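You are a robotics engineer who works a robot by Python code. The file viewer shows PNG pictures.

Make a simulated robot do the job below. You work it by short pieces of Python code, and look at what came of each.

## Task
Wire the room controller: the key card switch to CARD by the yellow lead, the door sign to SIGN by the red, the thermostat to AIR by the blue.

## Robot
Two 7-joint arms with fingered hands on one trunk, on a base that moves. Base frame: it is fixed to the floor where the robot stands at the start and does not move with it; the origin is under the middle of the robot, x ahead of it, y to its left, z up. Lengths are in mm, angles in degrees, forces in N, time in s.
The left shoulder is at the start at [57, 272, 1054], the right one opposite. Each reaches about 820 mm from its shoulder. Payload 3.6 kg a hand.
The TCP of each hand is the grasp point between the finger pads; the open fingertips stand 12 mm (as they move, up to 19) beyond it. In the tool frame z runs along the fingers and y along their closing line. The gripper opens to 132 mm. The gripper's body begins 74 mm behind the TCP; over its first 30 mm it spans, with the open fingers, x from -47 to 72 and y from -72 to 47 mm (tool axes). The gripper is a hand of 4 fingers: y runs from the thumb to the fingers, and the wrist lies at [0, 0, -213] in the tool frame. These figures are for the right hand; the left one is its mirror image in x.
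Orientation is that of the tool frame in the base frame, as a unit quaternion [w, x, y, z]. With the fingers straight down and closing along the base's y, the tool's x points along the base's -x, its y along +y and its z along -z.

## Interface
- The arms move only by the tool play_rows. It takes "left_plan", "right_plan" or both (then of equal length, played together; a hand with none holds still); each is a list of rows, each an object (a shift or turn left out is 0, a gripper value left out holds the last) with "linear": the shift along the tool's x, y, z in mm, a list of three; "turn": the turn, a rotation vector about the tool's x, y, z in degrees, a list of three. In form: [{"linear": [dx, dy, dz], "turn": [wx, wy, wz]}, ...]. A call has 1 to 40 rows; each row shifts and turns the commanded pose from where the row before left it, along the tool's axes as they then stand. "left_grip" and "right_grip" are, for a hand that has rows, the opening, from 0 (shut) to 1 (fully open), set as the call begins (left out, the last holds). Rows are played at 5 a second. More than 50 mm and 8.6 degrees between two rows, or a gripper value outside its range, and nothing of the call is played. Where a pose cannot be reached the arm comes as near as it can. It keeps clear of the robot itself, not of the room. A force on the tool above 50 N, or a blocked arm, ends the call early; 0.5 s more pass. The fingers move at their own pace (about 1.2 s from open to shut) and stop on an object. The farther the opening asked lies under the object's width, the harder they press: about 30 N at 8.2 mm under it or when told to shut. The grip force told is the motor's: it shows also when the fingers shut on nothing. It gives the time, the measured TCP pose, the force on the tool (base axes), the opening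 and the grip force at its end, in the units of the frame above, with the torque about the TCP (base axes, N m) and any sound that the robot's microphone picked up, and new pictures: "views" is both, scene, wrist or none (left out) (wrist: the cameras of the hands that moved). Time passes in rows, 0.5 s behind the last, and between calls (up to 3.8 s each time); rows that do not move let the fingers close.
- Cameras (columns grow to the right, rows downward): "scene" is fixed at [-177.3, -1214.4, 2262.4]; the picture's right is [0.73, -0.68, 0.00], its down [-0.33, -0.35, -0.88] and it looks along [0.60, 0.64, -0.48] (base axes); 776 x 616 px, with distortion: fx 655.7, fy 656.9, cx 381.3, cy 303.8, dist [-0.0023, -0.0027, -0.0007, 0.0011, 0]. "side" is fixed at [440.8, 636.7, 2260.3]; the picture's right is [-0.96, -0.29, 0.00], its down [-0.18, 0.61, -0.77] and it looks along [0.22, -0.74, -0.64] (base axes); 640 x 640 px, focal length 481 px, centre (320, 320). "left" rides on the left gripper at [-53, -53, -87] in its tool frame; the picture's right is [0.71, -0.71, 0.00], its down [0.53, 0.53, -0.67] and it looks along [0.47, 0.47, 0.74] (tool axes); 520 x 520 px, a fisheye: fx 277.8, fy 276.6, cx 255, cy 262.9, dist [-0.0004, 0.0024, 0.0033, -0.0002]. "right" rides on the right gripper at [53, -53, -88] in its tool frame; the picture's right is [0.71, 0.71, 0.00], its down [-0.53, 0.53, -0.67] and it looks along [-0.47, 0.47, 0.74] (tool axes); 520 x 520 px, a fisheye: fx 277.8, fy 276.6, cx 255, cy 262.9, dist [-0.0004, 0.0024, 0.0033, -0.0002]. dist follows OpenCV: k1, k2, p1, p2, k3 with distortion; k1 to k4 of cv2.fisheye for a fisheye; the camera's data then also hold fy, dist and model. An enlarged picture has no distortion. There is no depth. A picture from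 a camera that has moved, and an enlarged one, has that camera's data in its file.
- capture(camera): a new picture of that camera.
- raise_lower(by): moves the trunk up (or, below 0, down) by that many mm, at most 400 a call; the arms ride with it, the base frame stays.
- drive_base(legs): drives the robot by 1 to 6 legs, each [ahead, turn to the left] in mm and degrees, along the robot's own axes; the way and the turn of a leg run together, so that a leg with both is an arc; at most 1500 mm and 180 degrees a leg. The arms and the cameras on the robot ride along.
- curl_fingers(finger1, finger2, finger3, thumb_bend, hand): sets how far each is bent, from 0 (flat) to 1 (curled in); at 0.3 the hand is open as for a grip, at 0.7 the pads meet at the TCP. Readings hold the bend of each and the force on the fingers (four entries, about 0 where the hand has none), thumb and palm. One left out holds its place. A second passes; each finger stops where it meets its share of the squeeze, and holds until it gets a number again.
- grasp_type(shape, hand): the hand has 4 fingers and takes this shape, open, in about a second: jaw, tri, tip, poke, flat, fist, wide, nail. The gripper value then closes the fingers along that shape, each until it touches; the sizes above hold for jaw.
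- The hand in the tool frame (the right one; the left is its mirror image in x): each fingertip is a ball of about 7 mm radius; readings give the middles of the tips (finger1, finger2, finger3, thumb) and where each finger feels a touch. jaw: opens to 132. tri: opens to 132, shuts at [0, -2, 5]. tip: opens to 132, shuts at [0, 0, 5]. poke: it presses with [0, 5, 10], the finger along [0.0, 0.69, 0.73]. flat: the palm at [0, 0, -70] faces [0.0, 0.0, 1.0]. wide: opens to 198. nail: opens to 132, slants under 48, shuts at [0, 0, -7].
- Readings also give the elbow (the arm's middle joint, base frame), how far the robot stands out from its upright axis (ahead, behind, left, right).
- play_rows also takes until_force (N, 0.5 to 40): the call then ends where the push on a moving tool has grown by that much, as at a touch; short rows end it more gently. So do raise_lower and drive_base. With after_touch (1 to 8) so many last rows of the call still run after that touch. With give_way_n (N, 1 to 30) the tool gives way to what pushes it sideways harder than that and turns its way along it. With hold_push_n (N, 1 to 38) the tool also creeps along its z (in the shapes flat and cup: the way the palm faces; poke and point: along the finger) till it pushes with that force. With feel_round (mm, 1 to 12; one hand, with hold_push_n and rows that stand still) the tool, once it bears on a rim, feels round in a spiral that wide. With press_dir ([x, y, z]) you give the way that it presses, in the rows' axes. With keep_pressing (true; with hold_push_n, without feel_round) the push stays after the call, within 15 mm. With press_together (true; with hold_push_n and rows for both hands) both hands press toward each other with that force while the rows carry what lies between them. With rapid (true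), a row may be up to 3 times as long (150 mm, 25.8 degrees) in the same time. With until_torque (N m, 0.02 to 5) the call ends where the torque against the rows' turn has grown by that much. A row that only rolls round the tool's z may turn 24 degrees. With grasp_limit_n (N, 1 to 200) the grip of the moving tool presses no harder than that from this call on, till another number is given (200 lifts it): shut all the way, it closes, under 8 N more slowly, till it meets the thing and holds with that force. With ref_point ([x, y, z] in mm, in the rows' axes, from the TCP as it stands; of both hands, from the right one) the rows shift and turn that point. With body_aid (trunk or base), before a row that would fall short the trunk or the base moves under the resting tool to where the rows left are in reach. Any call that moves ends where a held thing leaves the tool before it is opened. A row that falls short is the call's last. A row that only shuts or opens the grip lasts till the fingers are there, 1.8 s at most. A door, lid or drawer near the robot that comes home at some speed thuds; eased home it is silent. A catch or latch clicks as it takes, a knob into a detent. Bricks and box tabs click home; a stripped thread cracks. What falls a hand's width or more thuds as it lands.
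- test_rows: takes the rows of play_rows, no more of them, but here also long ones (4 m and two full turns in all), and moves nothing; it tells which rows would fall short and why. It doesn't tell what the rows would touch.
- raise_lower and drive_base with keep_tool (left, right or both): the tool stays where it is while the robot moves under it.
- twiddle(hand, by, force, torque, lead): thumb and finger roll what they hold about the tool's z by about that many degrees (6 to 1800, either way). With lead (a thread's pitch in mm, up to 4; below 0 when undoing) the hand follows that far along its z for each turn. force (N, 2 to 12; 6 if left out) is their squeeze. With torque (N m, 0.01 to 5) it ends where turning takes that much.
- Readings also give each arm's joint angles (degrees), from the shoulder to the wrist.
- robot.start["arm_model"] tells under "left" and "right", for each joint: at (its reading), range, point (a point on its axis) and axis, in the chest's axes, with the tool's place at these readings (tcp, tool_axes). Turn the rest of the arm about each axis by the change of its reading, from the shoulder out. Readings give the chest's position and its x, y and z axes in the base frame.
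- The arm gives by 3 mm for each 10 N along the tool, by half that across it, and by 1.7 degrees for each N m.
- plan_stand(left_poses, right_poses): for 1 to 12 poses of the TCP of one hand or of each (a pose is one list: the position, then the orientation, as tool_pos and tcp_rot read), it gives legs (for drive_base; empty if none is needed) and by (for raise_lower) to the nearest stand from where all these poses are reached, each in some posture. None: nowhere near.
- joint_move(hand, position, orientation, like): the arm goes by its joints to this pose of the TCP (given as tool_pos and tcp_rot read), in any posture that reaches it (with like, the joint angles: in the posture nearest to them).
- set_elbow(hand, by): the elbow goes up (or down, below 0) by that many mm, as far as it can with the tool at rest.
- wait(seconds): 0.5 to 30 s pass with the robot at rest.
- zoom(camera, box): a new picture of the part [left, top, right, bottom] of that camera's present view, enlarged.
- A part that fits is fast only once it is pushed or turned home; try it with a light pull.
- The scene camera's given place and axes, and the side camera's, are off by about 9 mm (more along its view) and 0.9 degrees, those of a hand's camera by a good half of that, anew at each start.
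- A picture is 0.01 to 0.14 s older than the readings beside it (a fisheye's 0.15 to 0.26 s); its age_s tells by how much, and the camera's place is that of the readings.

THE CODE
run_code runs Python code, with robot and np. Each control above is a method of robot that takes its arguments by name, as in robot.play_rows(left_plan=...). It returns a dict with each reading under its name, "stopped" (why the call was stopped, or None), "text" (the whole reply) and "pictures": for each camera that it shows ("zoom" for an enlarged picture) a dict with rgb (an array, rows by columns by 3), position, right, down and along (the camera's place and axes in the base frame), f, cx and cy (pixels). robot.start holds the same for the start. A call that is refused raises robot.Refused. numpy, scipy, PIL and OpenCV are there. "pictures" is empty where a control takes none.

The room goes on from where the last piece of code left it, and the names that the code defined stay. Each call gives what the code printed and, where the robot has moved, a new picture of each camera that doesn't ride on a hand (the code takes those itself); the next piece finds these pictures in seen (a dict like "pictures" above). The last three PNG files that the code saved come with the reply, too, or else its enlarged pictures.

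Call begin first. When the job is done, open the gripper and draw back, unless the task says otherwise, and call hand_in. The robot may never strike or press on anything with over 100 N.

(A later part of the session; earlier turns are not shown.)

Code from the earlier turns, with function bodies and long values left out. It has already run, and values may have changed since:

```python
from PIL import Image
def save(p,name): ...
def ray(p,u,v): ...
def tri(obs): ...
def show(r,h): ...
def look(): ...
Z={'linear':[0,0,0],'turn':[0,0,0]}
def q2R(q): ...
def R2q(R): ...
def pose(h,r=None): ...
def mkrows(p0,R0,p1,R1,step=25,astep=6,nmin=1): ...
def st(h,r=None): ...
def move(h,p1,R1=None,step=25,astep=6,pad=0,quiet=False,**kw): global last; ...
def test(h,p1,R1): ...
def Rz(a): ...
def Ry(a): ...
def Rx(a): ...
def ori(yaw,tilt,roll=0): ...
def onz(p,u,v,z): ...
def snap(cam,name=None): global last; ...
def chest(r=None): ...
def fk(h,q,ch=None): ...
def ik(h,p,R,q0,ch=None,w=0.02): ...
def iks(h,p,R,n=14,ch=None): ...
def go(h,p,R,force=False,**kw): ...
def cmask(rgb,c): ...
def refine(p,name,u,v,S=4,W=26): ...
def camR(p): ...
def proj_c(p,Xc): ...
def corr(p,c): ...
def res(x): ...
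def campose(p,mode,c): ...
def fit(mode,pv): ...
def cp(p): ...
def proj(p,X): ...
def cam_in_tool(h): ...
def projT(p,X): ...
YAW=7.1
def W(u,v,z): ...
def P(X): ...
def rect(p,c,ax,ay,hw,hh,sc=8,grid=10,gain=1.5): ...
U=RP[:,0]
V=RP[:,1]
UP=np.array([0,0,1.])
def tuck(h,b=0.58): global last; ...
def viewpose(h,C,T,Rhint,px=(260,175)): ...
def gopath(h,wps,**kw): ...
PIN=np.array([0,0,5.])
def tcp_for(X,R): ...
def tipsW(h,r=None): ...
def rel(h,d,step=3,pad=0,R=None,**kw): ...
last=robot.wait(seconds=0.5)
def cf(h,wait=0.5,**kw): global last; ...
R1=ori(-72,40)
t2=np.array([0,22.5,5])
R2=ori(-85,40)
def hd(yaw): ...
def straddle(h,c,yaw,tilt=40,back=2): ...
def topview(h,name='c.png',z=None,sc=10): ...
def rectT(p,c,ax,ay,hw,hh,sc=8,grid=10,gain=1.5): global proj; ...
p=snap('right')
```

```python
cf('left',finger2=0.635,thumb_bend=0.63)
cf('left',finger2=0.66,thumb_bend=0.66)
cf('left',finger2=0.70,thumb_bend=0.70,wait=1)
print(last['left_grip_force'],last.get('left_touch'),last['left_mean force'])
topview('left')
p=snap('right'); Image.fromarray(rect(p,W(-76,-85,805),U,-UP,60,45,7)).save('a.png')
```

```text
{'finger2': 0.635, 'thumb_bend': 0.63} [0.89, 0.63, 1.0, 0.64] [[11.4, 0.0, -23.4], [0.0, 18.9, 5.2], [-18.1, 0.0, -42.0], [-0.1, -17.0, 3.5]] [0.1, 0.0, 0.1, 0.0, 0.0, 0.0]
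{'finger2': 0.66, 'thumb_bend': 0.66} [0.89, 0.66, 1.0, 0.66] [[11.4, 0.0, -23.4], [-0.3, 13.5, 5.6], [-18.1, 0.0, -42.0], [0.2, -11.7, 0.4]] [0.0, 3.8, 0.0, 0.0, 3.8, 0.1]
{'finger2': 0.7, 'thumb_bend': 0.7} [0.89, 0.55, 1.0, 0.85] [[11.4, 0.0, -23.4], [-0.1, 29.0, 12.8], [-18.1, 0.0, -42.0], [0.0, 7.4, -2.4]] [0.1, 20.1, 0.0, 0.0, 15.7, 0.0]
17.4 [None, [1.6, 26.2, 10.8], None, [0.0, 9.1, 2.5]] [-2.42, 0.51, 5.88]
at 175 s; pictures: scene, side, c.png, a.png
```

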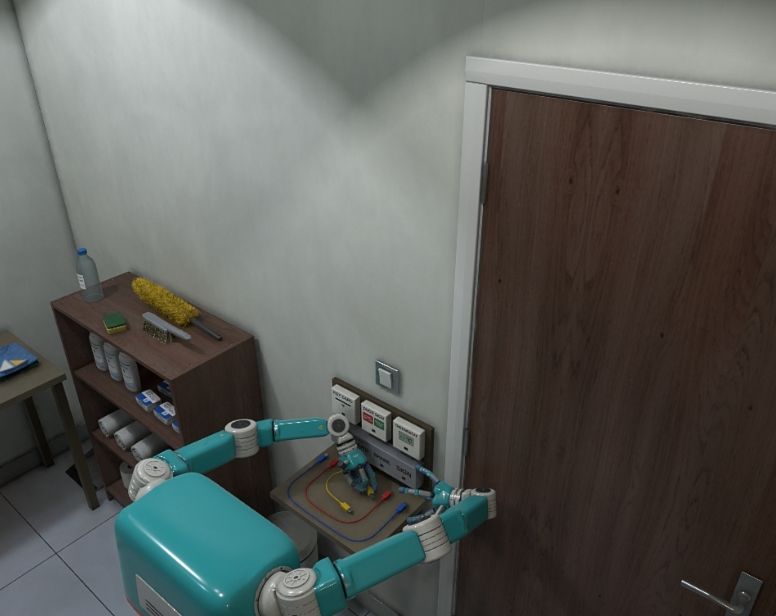

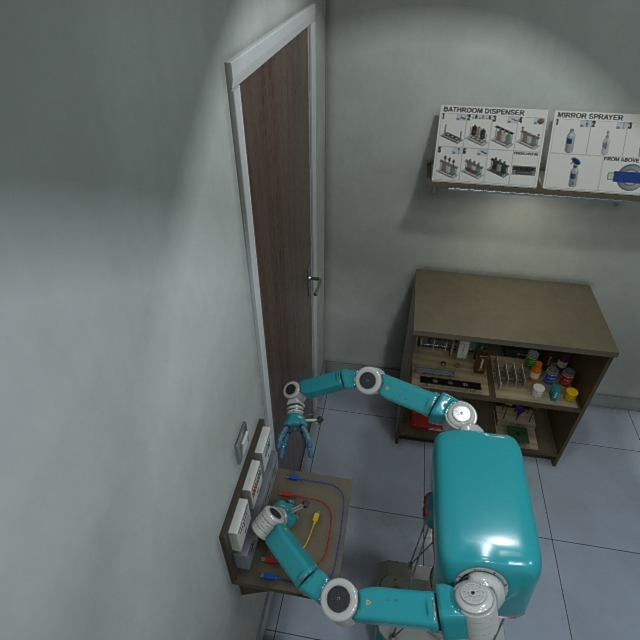

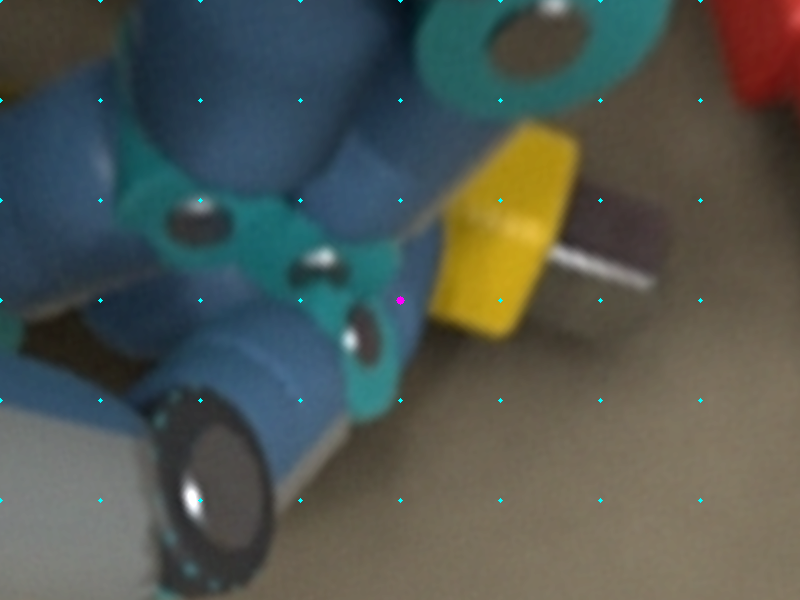

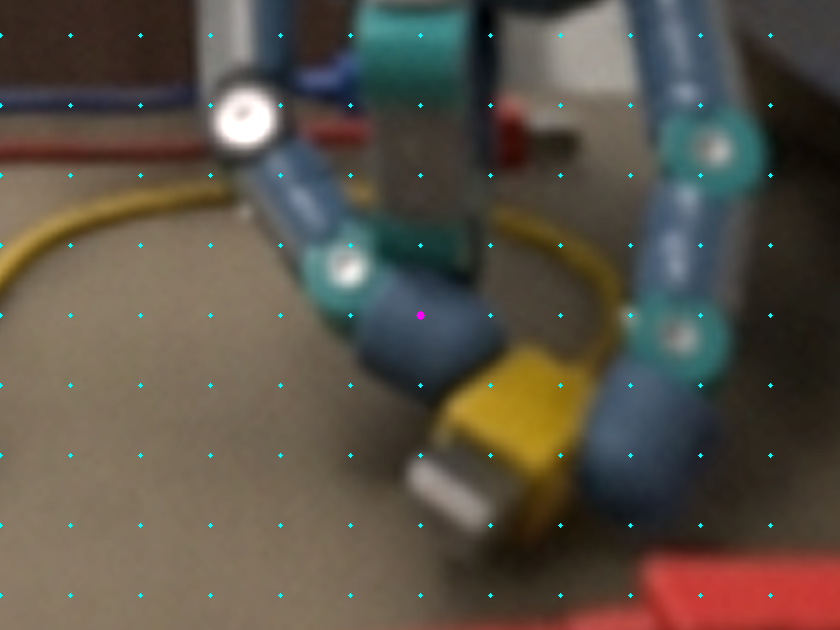

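```python
cf('left',finger2=0.55,thumb_bend=0.66)
cf('left',finger2=0.58,thumb_bend=0.58)
last=robot.play_rows(left_plan=[Z],grasp_limit_n=10); show(last,'left'); print(last['left_shape'])
topview('left')
p=snap('right'); Image.fromarray(rect(p,W(-76,-85,805),U,-UP,60,45,7)).save('a.png')
```

```text
{'finger2': 0.55, 'thumb_bend': 0.66} [0.89, 0.55, 1.0, 0.7] [[11.4, 0.0, -23.4], [0.2, 31.3, 4.7], [-18.1, 0.0, -42.0], [0.5, -14.2, 5.6]] [0.0, 0.0, 0.1, 0.1, 0.1, 0.1]
{'finger2': 0.58, 'thumb_bend': 0.58} [0.89, 0.57, 1.0, 0.58] [[11.4, 0.0, -23.4], [-0.4, 28.9, 4.5], [-18.1, 0.0, -42.0], [-0.2, -24.5, 3.6]] [0.0, 0.1, 0.0, 0.1, 0.0, 0.0]
left pos [763.9, -109.9, 793.9] w 19.7 bend [0.88, 0.57, 1.0, 0.58] tips [[10.8, -0.1, -22.0], [-0.4, 28.9, 4.5], [-18.1, 0.0, -42.0], [-0.4, -23.5, 2.2]] stop None
fingers
at 180 s; pictures: scene, side, c.png, a.png
```

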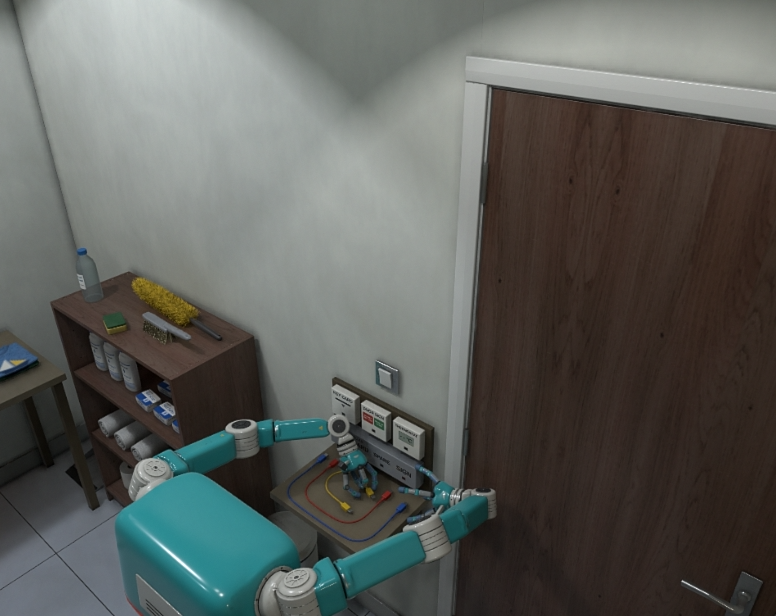

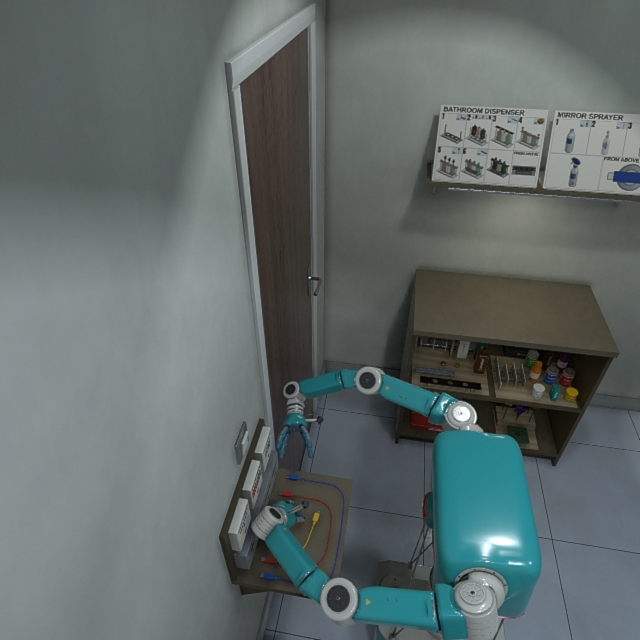

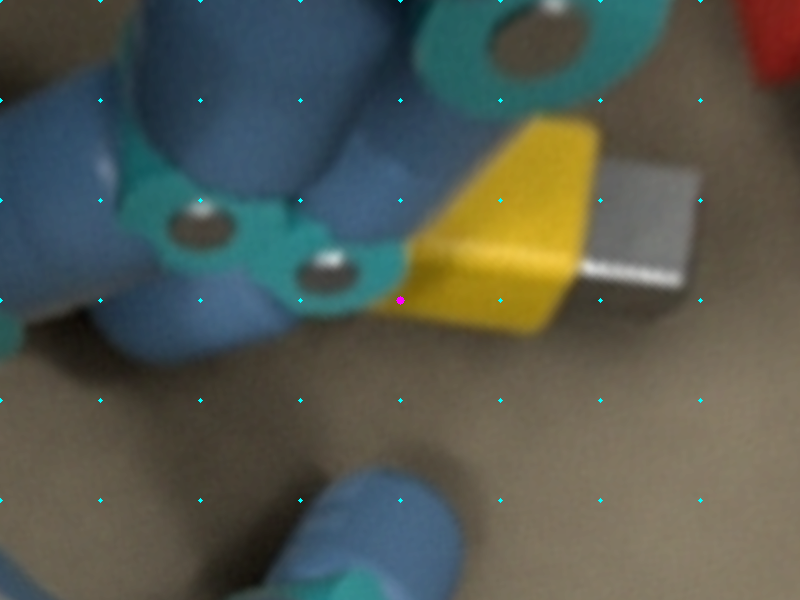

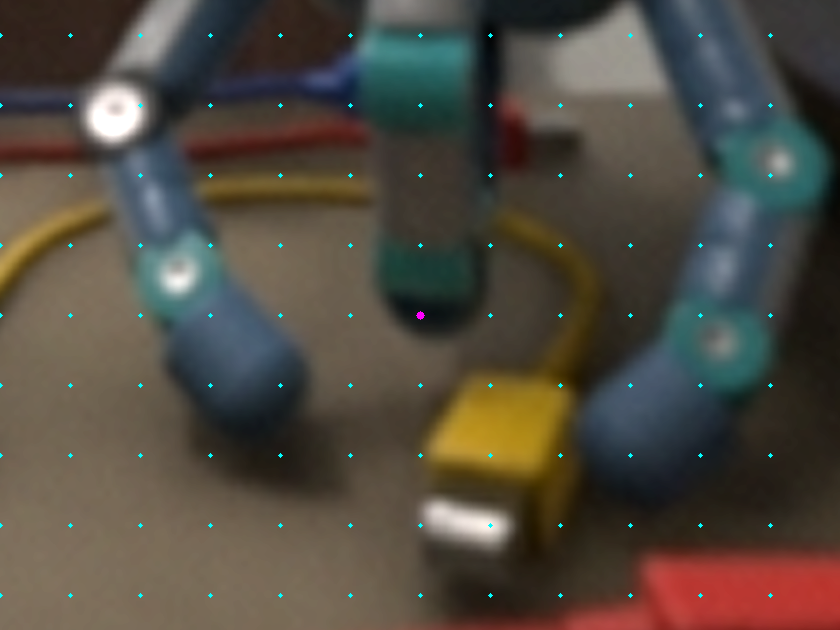

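```python
rel('left',hd(-97)*3,pad=1)
cf('left',finger2=0.62)
cf('left',thumb_bend=0.645)
ims=[]
def side(c=None):
    p=snap('right'); ims.append(rect(p,W(-76,-85,800) if c is None else c,U,-UP,45,35,6))
for b in [0.65,0.67,0.69]:
    cf('left',finger2=b); print(last['left_grip_force'],last.get('left_touch'),last['left_mean force']); side()
Image.fromarray(np.hstack(ims)).save('a.png'); topview('left');
```

```text
left pos [764.2, -113.3, 793.2] F [0.1, -0.2, 0.2] w 18.9 ff [0.1, 0.0, 0.0, 0.1, 0.0, 0.1] stop None t 180.8
   err [ 0.666 -0.422 -0.7  ] ang 0.0
{'finger2': 0.62} [0.88, 0.62, 1.0, 0.58] [[10.8, -0.1, -22.0], [0.1, 20.2, 4.8], [-18.1, 0.0, -42.0], [-1.1, -22.4, 1.1]] [0.0, 0.1, 0.1, 0.0, 0.0, 0.0]
{'thumb_bend': 0.645} [0.88, 0.62, 1.0, 0.65] [[10.8, -0.1, -22.0], [0.1, 20.2, 4.8], [-18.1, 0.0, -42.0], [0.5, -12.0, -0.9]] [0.0, 0.1, 0.1, 0.0, 0.0, 0.0]
{'finger2': 0.65} [0.88, 0.62, 1.0, 0.66] [[10.8, -0.1, -22.0], [0.1, 18.5, 5.4], [-18.1, 0.0, -42.0], [0.0, -8.3, -4.4]] [0.0, 0.7, 0.0, 0.0, 0.9, 0.0]
0.7 [None, [1.5, 15.2, 7.1], None, [0.3, -2.2, 1.3]] [0.28, -0.24, 0.18]
{'finger2': 0.67} [0.88, 0.62, 1.0, 0.67] [[10.8, -0.1, -22.0], [0.0, 17.2, 7.8], [-18.1, 0.0, -42.0], [-0.1, -5.7, -6.4]] [0.0, 8.4, 0.0, 0.1, 6.4, 0.1]
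7.4 [None, [1.0, 15.8, 9.6], None, [0.4, -1.3, 1.1]] [-1.39, 0.64, 2.3]
{'finger2': 0.69} [0.88, 0.67, 1.0, 0.63] [[10.8, -0.1, -22.0], [0.0, 11.1, 5.8], [-18.1, 0.0, -42.0], [-0.1, -15.9, -1.2]] [0.0, 1.4, 0.1, 0.1, 0.8, 0.0]
0.8 [None, [1.9, 7.5, 9.1], None, [-0.2, -9.6, -0.7]] [0.68, 0.15, 1.03]
at 191 s; pictures: scene, side, a.png, c.png
```

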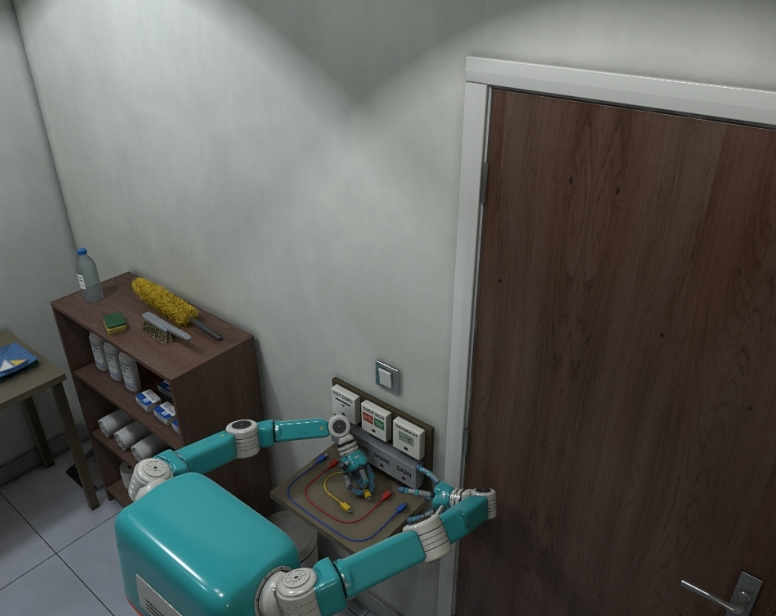

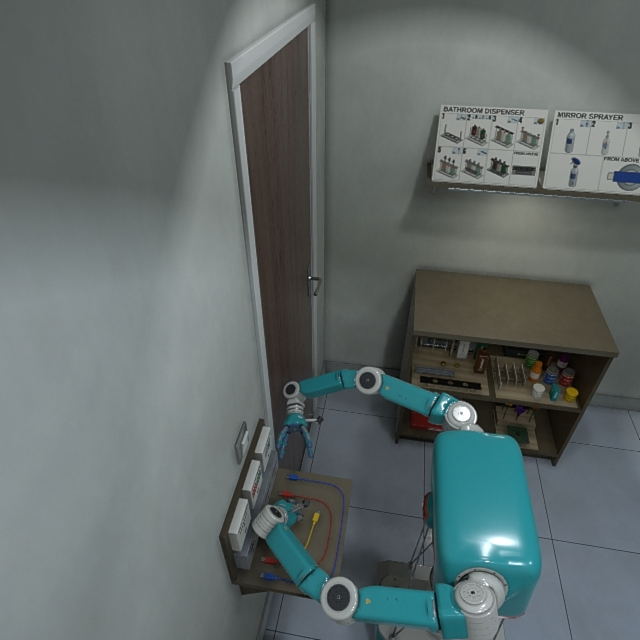

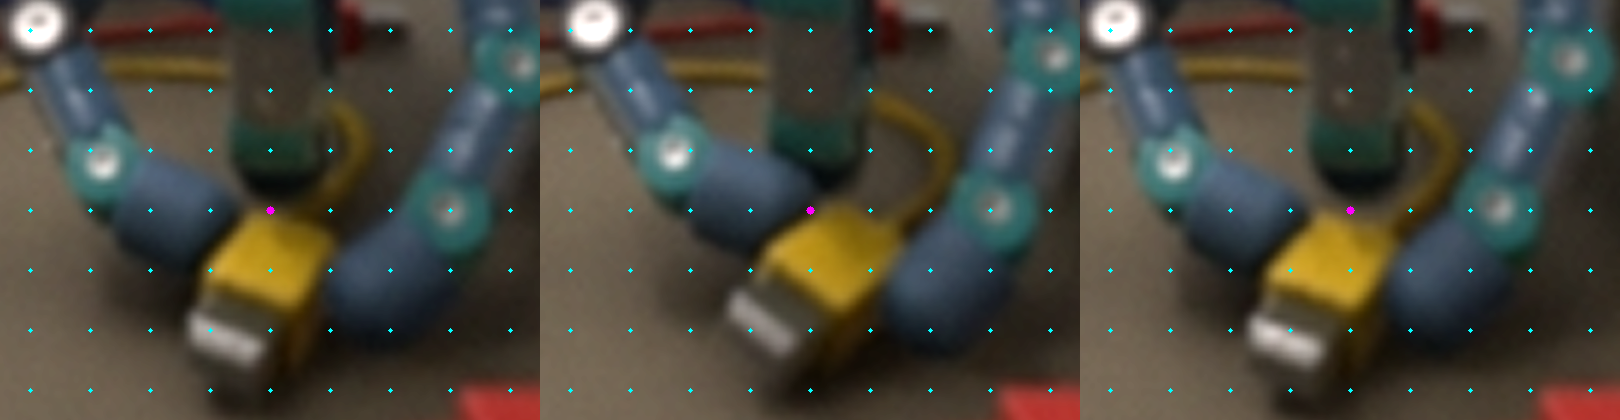

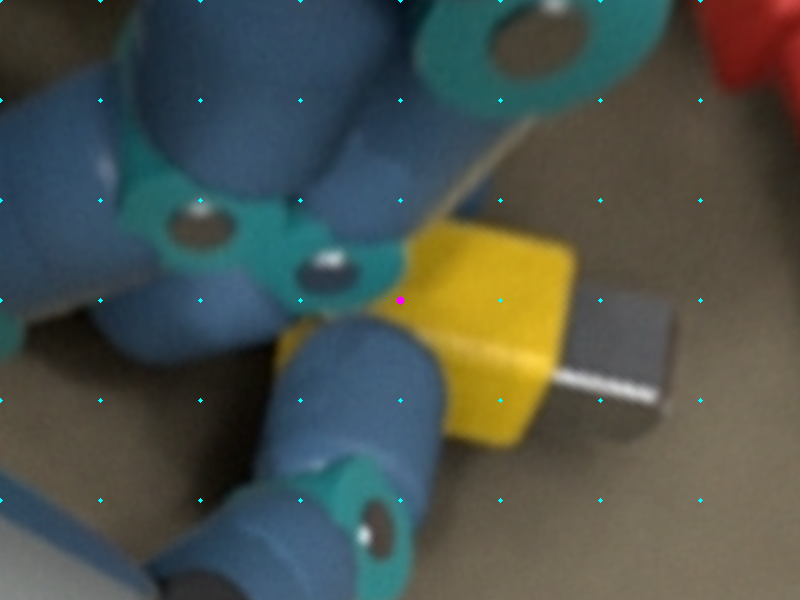

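```python
rel('left',UP*5,pad=1)
R2=ori(-55,40)
move('left',tcp_for(W(-78,-60,794),R2),R2,step=5,astep=4)
show(last,'left')
rel('left',-UP*4,step=1.5,until_force=2)
cf('left',finger2=0.56,thumb_bend=0.56)
rel('left',UP*30,step=8)
move('left',tcp_for(W(-110,-30,860),R2),R2,step=15)
p=snap('left','b.png'); Image.fromarray(rect(p,W(-78,-60,793),-V,-U,50,40,8)).save('c.png')
```

```text
left pos [765.8, -113.7, 798.7] F [0.8, -0.7, -0.9] w 12.4 ff [0.0, 0.9, 0.1, 0.0, 0.9, 0.0] stop None t 192.3
   err [ 1.4  0.2 -0.4] ang 0.2
left pos [757.2, -87.8, 796.7] F [-0.1, 0.0, -0.6] w 10.7 ff [0.0, 1.5, 0.1, 0.0, 1.6, 0.1] stop None t 195.3
   err [-0.722  0.589 -1.13 ] ang 0.4
left pos [757.2, -87.8, 796.7] w 10.7 bend [0.88, 0.66, 1.0, 0.63] tips [[10.8, -0.1, -22.0], [-0.2, 12.2, 7.9], [-18.1, 0.0, -42.0], [-0.5, -14.4, -2.3]] stop None
left pos [756.8, -86.4, 794.3] F [0.0, -0.9, 1.7] w 10.6 ff [0.1, 1.9, 0.0, 0.0, 1.6, 0.0] stop None t 196.3
   err [-0.4  1.4  1.6] ang 0.1
{'finger2': 0.56, 'thumb_bend': 0.56} [0.88, 0.61, 1.0, 0.56] [[10.8, -0.1, -22.0], [-0.9, 21.4, 5.7], [-18.1, 0.0, -42.0], [0.2, -25.9, 2.8]] [0.0, 0.1, 0.0, 0.0, 0.0, 0.0]
left pos [756.2, -86.7, 822.8] F [0.0, 0.9, -0.3] w 20.0 ff [0.0, 0.0, 0.0, 0.0, 0.0, 0.0] stop None t 199.2
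   err [ 0.   1.4 -0.5] ang 0.0
left pos [722.7, -63.9, 864.6] F [0.3, 0.3, 0.5] w 19.9 ff [0.1, 0.0, 0.1, 0.0, 0.0, 0.0] stop None t 200.5
   err [ 0.24  -1.326  0.77 ] ang 0.2
at 201 s; pictures: scene, side, b.png, c.png
```

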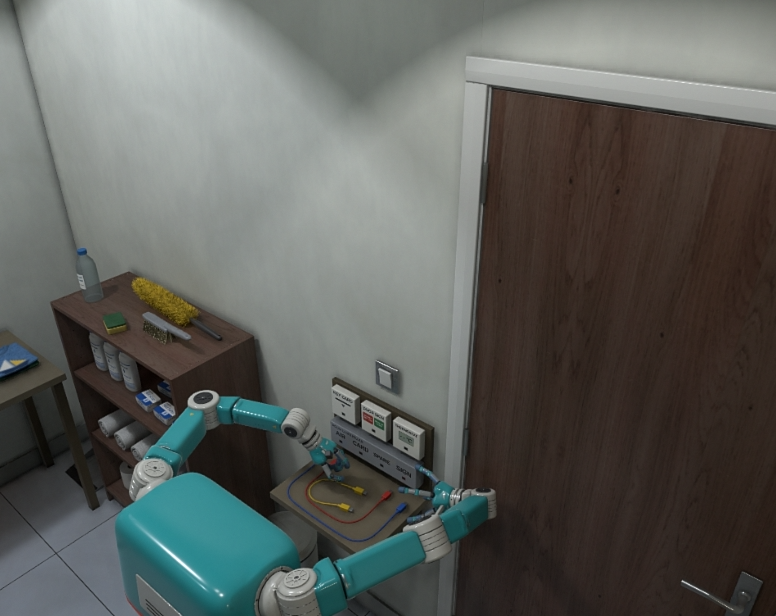

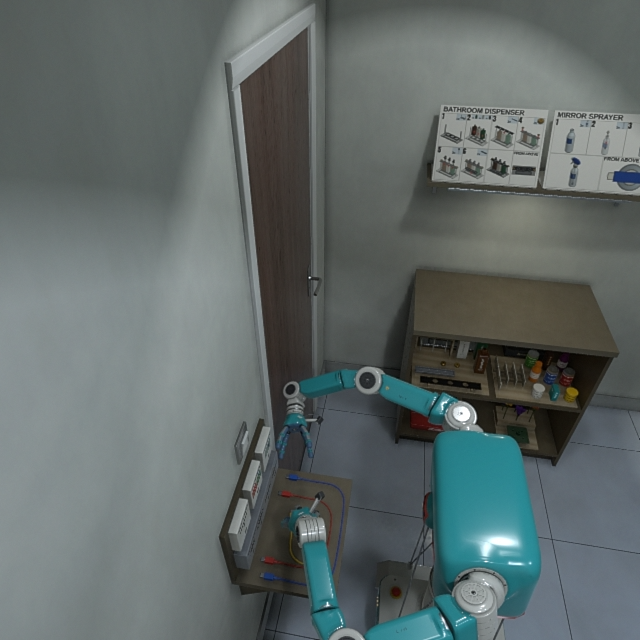

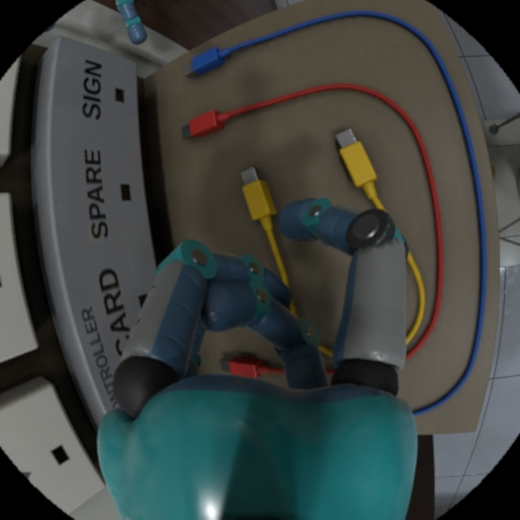

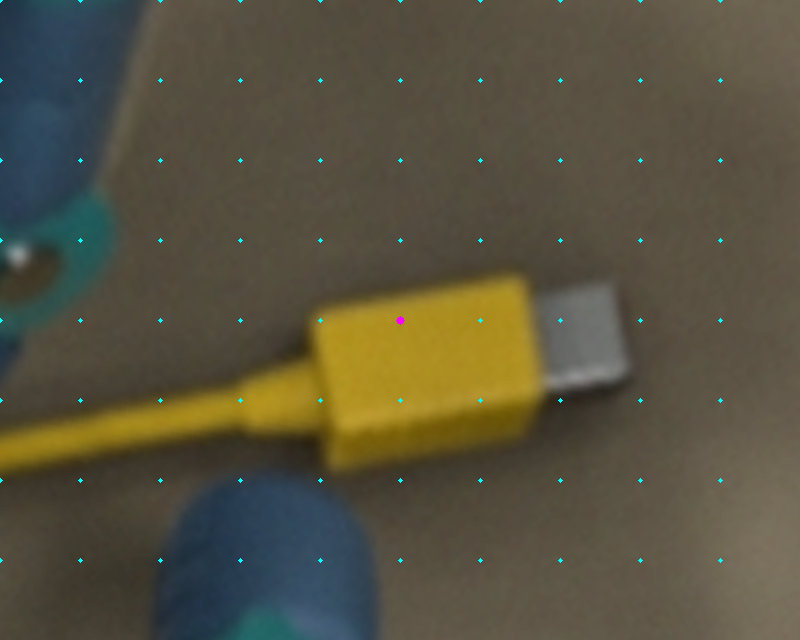

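```python
def oriL(yaw,tilt=35): return ori(yaw,tilt,-90)
def oriR(yaw,tilt=35): return ori(yaw,tilt,-90)
R2=oriL(-60)
go('left',tcp_for(W(-115,-60,880),R2),R2); print(last['left_joint angles'])
cf('left',finger1=0.45,finger2=0.4,thumb_bend=0.4,wait=1.5)
cf('left',finger3=0.45,wait=1.5)
cf('left',thumb_bend=1.0,wait=2)
cf('left',finger2=1.0,wait=2)
for b in [0.58,0.62,0.66,0.7,0.72]:
    cf('left',finger1=b,finger3=b)
p=snap('right','a.png'); snap('left','b.png');
```

```text
left pos [720.5, -93.6, 884.3] F [-0.2, -0.4, -0.1] w 19.9 ff [0.0, 0.1, 0.1, 0.0, 0.0, 0.1] stop None t 204.4
   err [-1.116 -0.489  0.204] ang 0.3
[86.0, 40.9, -64.1, 95.5, -93.6, 61.7, 3.8]
{'finger1': 0.45, 'finger2': 0.4, 'thumb_bend': 0.4} [0.56, 0.4, 1.0, 0.42] [[-29.2, -0.1, 4.9], [0.1, 55.8, 5.0], [-18.0, 0.1, -38.8], [-0.6, -56.8, 4.5]] [0.0, 0.0, 0.0, 0.0, 0.0, 0.0]
{'finger3': 0.45} [0.45, 0.4, 0.72, 0.42] [[-48.0, -0.2, 4.6], [0.1, 55.8, 5.0], [10.4, -0.4, -3.6], [-0.6, -56.8, 4.5]] [0.0, 0.0, 0.0, 0.0, 0.0, 0.0]
{'thumb_bend': 1.0} [0.45, 0.4, 0.45, 1.0] [[-48.0, -0.2, 4.6], [0.1, 55.8, 5.0], [47.1, 0.3, 5.7], [0.2, 22.6, -27.6]] [0.1, 0.0, 0.0, 0.1, 0.0, 0.0]
{'finger2': 1.0} [0.45, 0.78, 0.45, 1.0] [[-48.0, -0.2, 4.6], [0.6, 2.7, -9.6], [47.1, 0.3, 5.7], [0.6, 23.1, -34.2]] [0.0, 0.0, 0.1, 0.1, 0.1, 0.0]
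{'finger1': 0.58, 'finger3': 0.58} [0.57, 0.82, 0.57, 1.0] [[-27.8, 0.4, 5.2], [-0.4, -1.9, -16.6], [27.7, 0.3, 5.3], [0.3, 22.8, -35.1]] [0.1, 0.1, 0.0, 0.1, 0.0, 0.0]
{'finger1': 0.62, 'finger3': 0.62} [0.62, 0.84, 0.62, 1.0] [[-20.2, 0.0, 5.4], [-0.3, -1.7, -18.9], [20.1, 0.1, 5.8], [-1.0, 22.9, -36.7]] [0.0, 0.0, 0.1, 0.0, 0.1, 0.0]
{'finger1': 0.66, 'finger3': 0.66} [0.66, 0.85, 0.66, 1.0] [[-13.2, 0.5, 5.0], [-0.2, -4.2, -21.9], [12.9, -0.2, 5.8], [0.2, 23.5, -38.2]] [0.1, 0.1, 0.0, 0.0, 0.1, 0.0]
{'finger1': 0.7, 'finger3': 0.7} [0.69, 0.86, 0.7, 1.0] [[-6.8, 0.1, 6.3], [0.3, -3.9, -21.1], [6.2, 0.4, 4.6], [0.2, 23.5, -38.2]] [0.0, 0.0, 0.0, 0.0, 0.0, 0.0]
{'finger1': 0.72, 'finger3': 0.72} [0.71, 0.86, 0.71, 1.0] [[-6.0, -0.2, 4.4], [0.4, -4.6, -22.4], [4.6, -0.5, 4.0], [0.2, 23.5, -38.2]] [0.0, 0.0, 0.0, 0.1, 0.1, 0.0]
at 226 s; pictures: scene, side, a.png, b.png
```

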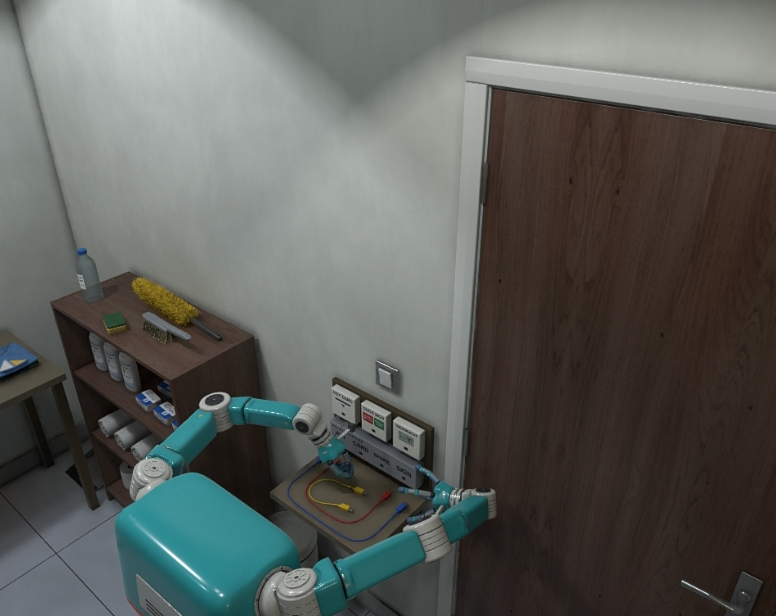

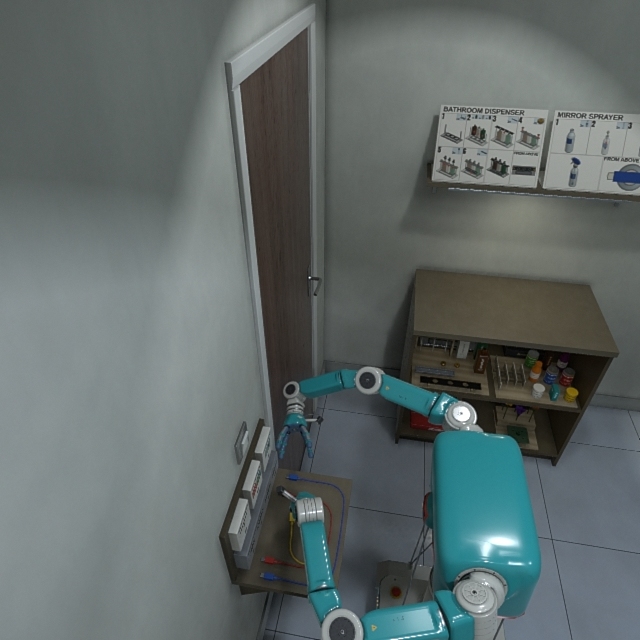

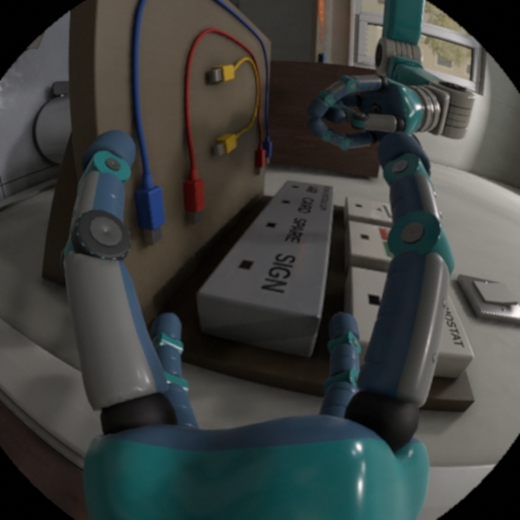

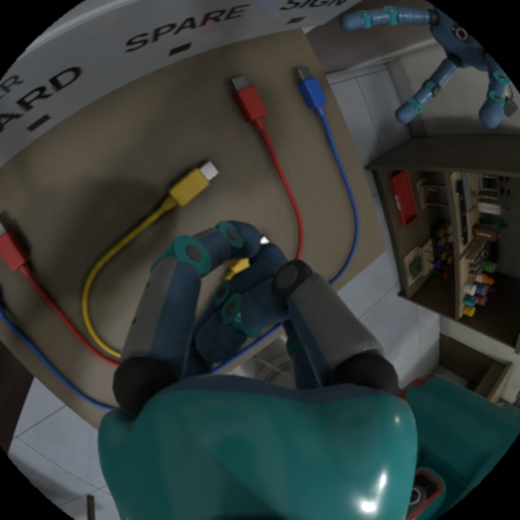

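```python
R2=oriL(YAW,40)
go('left',tcp_for(W(-90,-90,875),R2),R2); print(last['left_joint angles'])
cf('left',finger1=0.58,finger3=0.58)
def prof(h,cam):
    p=snap(cam); lp,lR=pose(h); return rect(p,lp+lR@PIN+UP*25-U*15,U,-UP,60,50,7)
a=prof('left','right')
cf('left',finger2=0.4,wait=2)
cf('left',thumb_bend=0.4,wait=2.5)
cf('left',finger2=1.0,wait=3)
cf('left',thumb_bend=1.0,wait=5)
Image.fromarray(np.hstack([a,prof('left','right')])).save('a.png'); snap('left','b.png');show(last,'left')
```

```text
left pos [749.5, -122.6, 880.1] F [-0.4, -1.2, 0.0] w 34.1 ff [0.0, 0.0, 0.0, 0.1, 0.0, 0.0] stop None t 229.3
   err [1.123 0.072 1.27 ] ang 0.5
[94.8, 20.9, -72.0, 91.2, -129.9, 89.4, 88.3]
{'finger1': 0.58, 'finger3': 0.58} [0.62, 0.86, 0.63, 1.0] [[-20.2, 0.0, 3.4], [0.4, -4.4, -21.9], [20.1, -0.3, 3.9], [-0.5, 22.3, -39.6]] [0.1, 0.1, 0.0, 0.0, 0.0, 0.0]
{'finger2': 0.4} [0.57, 0.48, 0.57, 0.98] [[-28.3, -0.1, 4.7], [-0.6, 44.2, 5.1], [27.9, 0.4, 5.3], [0.2, 23.0, -32.9]] [0.0, 0.1, 0.0, 0.0, 0.1, 0.0]
{'thumb_bend': 0.4} [0.57, 0.4, 0.57, 0.43] [[-28.3, -0.1, 4.7], [0.2, 56.2, 6.2], [27.9, 0.4, 5.3], [0.0, -57.2, 4.9]] [0.1, 0.0, 0.0, 0.0, 0.0, 0.0]
{'finger2': 1.0} [0.57, 0.89, 0.57, 0.42] [[-28.3, -0.1, 4.7], [-0.2, -12.9, -22.7], [27.9, 0.4, 5.3], [0.0, -57.2, 4.9]] [0.0, 0.0, 0.0, 0.0, 0.1, 0.1]
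{'thumb_bend': 1.0} [0.57, 1.0, 0.57, 0.73] [[-28.3, -0.1, 4.7], [0.2, -16.1, -39.6], [27.9, 0.4, 5.3], [-0.4, 6.9, -10.1]] [0.0, 0.0, 0.0, 0.0, 0.0, 0.0]
left pos [749.6, -122.4, 880.3] w 17.4 bend [0.57, 1.0, 0.57, 0.73] tips [[-28.3, -0.1, 4.7], [0.2, -16.1, -39.6], [27.9, 0.4, 5.3], [-0.4, 6.9, -10.1]] stop None
at 250 s; pictures: scene, side, a.png, b.png
```

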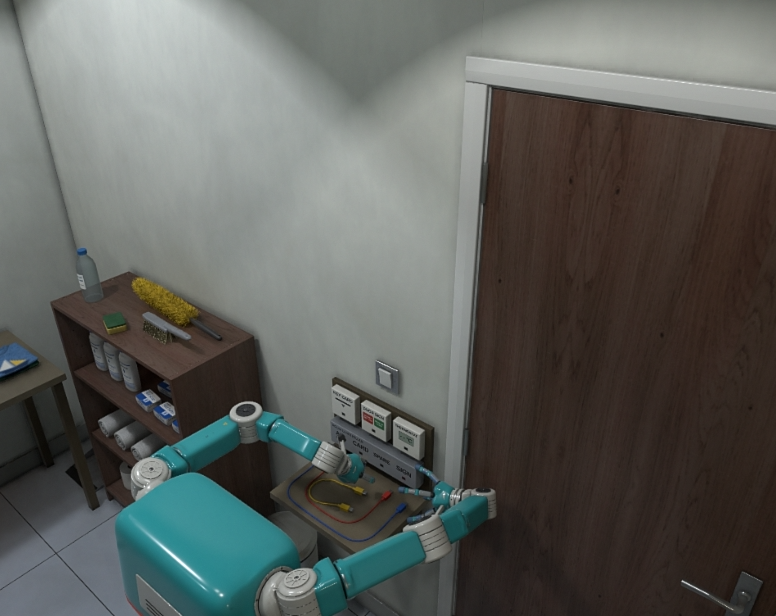

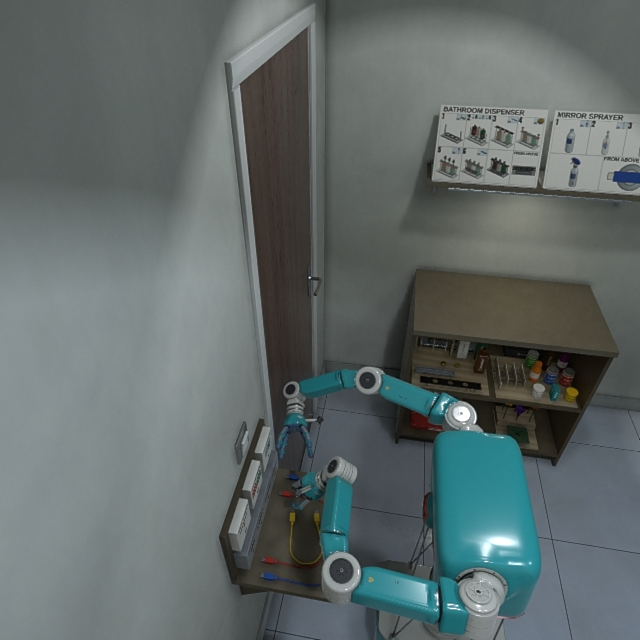

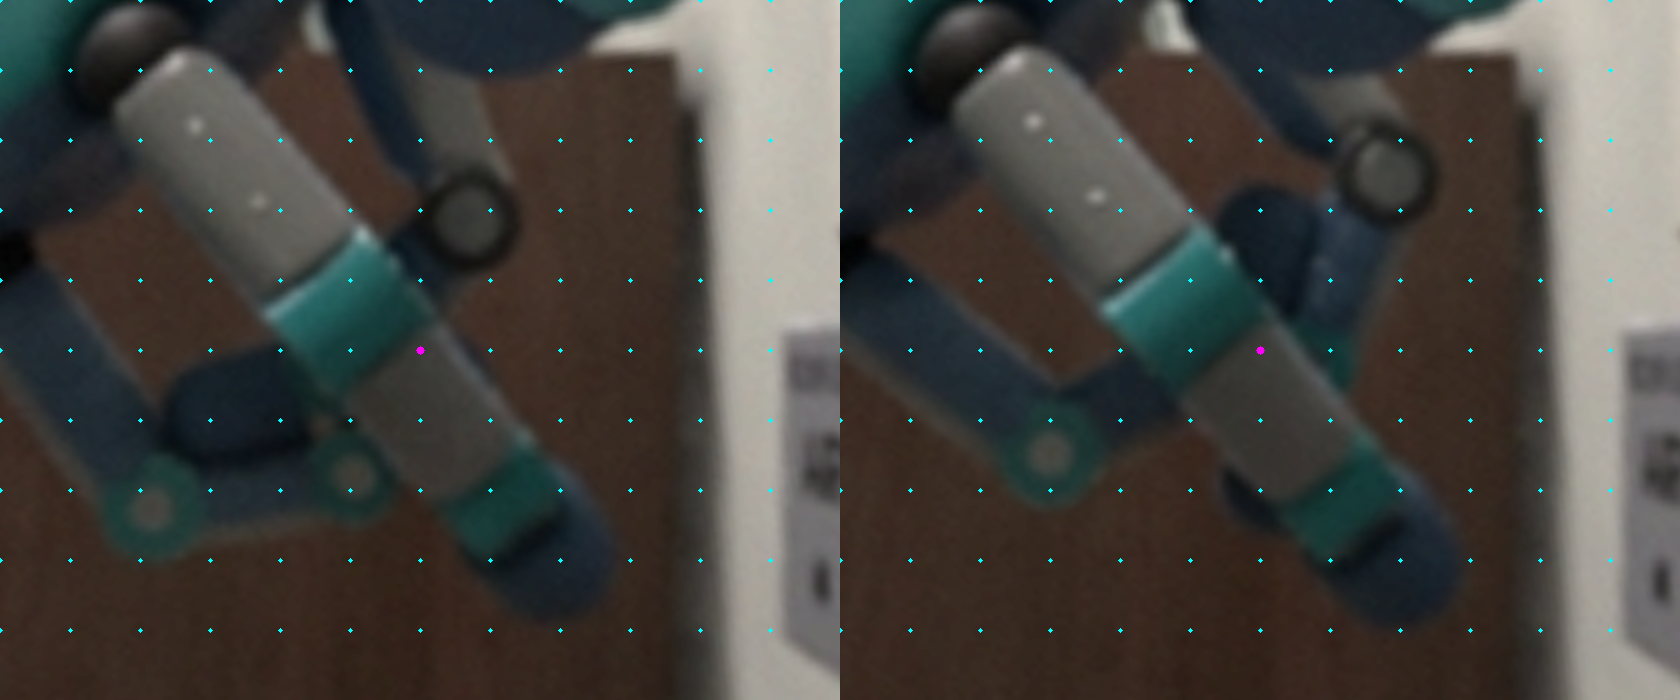

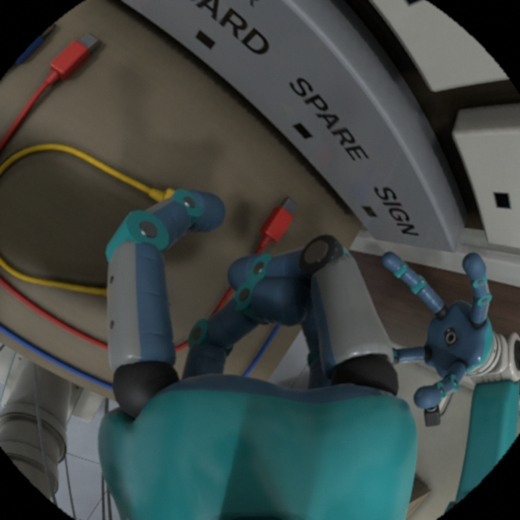

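```python
last=robot.play_rows(left_plan=[Z],grasp_limit_n=30)
cf('left',thumb_bend=1.0,wait=3)
cf('left',thumb_bend=1.0,wait=3)
Image.fromarray(prof('left','right')).save('a.png'); snap('left','b.png');show(last,'left')
```

```text
{'thumb_bend': 1.0} [0.57, 1.0, 0.57, 0.89] [[-28.3, -0.1, 4.7], [-1.1, -14.7, -40.0], [27.9, 0.4, 5.3], [-0.2, 12.0, -13.9]] [0.1, 0.0, 0.1, 0.0, 0.0, 0.0]
{'thumb_bend': 1.0} [0.57, 1.0, 0.57, 0.86] [[-28.3, -0.1, 4.7], [0.7, -15.2, -40.1], [27.9, 0.4, 5.3], [-0.3, 13.7, -17.7]] [0.0, 0.0, 0.0, 0.0, 0.0, 0.0]
left pos [749.6, -122.4, 880.3] w 23.7 bend [0.57, 1.0, 0.57, 0.86] tips [[-28.3, -0.1, 4.7], [0.7, -15.2, -40.1], [27.9, 0.4, 5.3], [0.1, 14.1, -18.7]] stop None
at 260 s; pictures: scene, side, a.png, b.png
```

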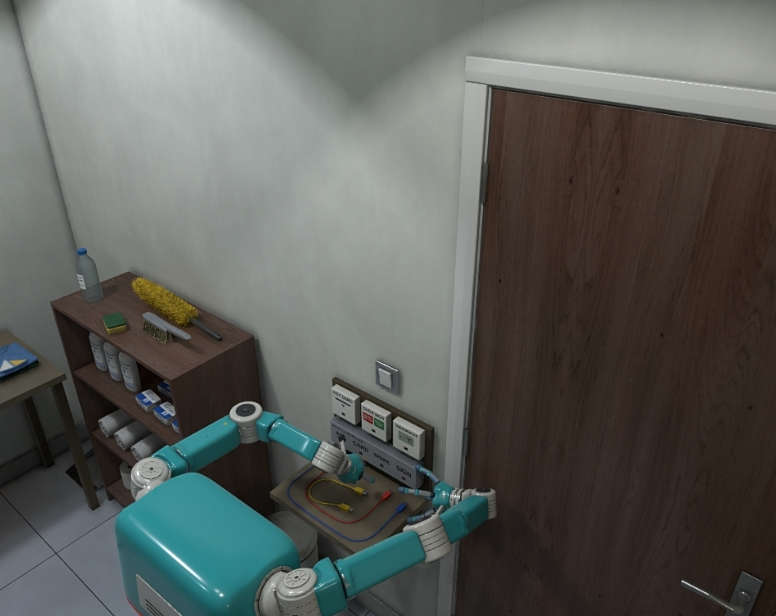

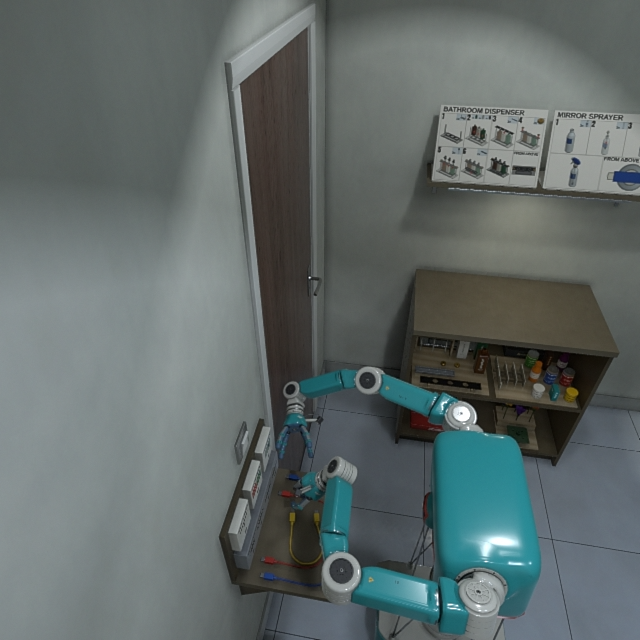

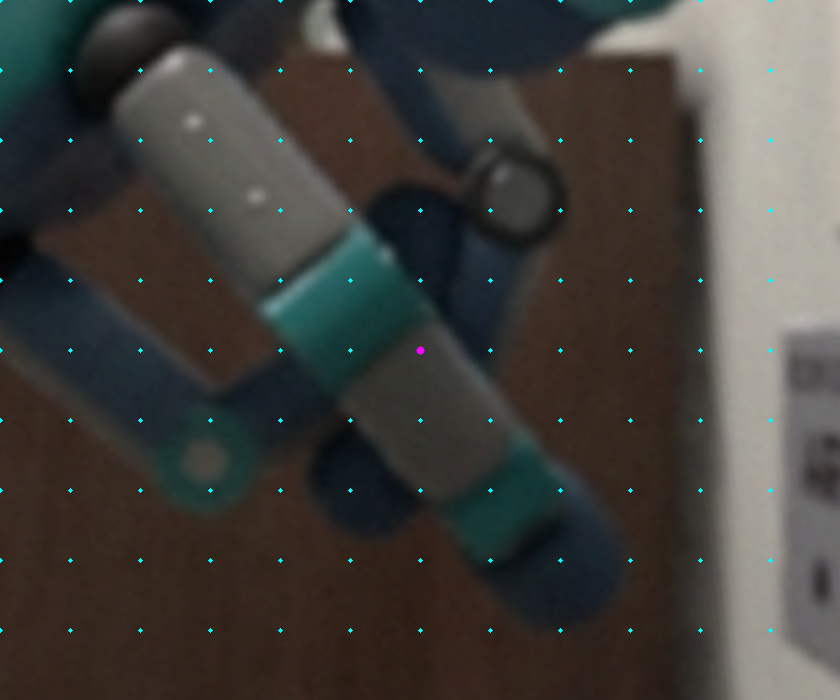

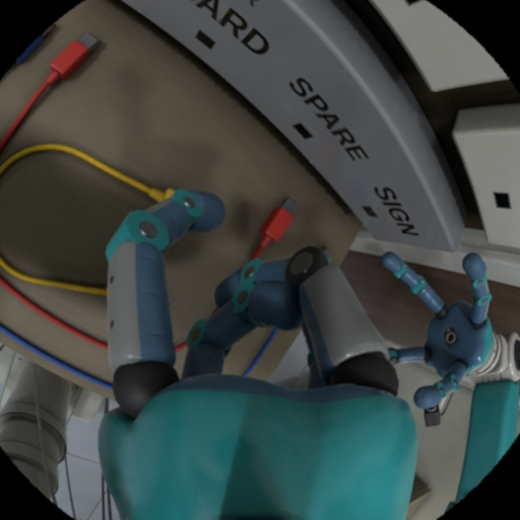

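```python
def oriH(yaw,tilt=35): return ori(yaw,tilt,-90)
def straddle(h,c,yaw,tilt=35,back=2):
    R=oriH(yaw,tilt); g=np.array(c,float)-hd(yaw)*back
    g[2]=812; 
    if go(h,tcp_for(g,R),R,step=12) is None: return
    g[2]=797; move(h,tcp_for(g,R),R,step=4,until_force=3,quiet=True)
    if last['stopped']: st(h); return
    g[2]=785; move(h,tcp_for(g,R),R,step=1,until_force=2)
    print('tips',[P(t) for t in tipsW(h)[[0,2]]])
cf('left',finger1=0.6,finger3=0.6)
R2=oriH(-73.6)
go('left',tcp_for(W(-88,-60,860),R2),R2)
straddle('left',W(-82,-63.2,787),-73.6)
rel('left',UP*1.0,pad=1)
topview('left')
p=snap('right'); Image.fromarray(rect(p,W(-82,-63,805),U,-UP,60,45,7)).save('a.png')
```

```text
{'finger1': 0.6, 'finger3': 0.6} [0.6, 1.0, 0.6, 0.87] [[-23.6, 0.2, 4.7], [0.7, -15.2, -40.1], [22.9, 0.4, 4.7], [0.0, 14.4, -19.4]] [0.1, 0.1, 0.1, 0.0, 0.0, 0.0]
left pos [748.8, -89.1, 862.8] F [0.0, -0.1, 0.5] w 21.1 ff [0.1, 0.1, 0.0, 0.0, 0.0, 0.0] stop None t 264.6
   err [-0.233  0.406 -1.296] ang 0.7
left pos [754.6, -91.4, 815.7] F [0.6, 0.3, -0.1] w 20.9 ff [0.0, 0.1, 0.1, 0.0, 0.0, 0.0] stop None t 265.7
   err [-0.218 -1.379 -0.396] ang 0.3
left pos [755.6, -89.4, 792.5] F [0.8, -0.3, 0.1] w 20.9 ff [0.1, 0.0, 0.7, 0.0, 0.0, 0.0] stop stopped in row 12 (left hand): the force on the tool changed by as much as was asked; the commanded pose now lies on the row's line, as far along as the tool got t 270.0
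   err [0.782 0.621 3.404] ang 0.5
tips [array([-58.213, -56.536, 788.672]), array([-104.114,  -63.976,  788.317])]
left pos [756.0, -90.2, 792.4] F [0.2, 0.1, -0.1] w 21.4 ff [0.0, 0.1, 0.0, 0.0, 0.0, 0.1] stop None t 270.5
   err [ 0.4 -0.8 -1.1] ang 0.0
at 272 s; pictures: scene, side, c.png, a.png
```

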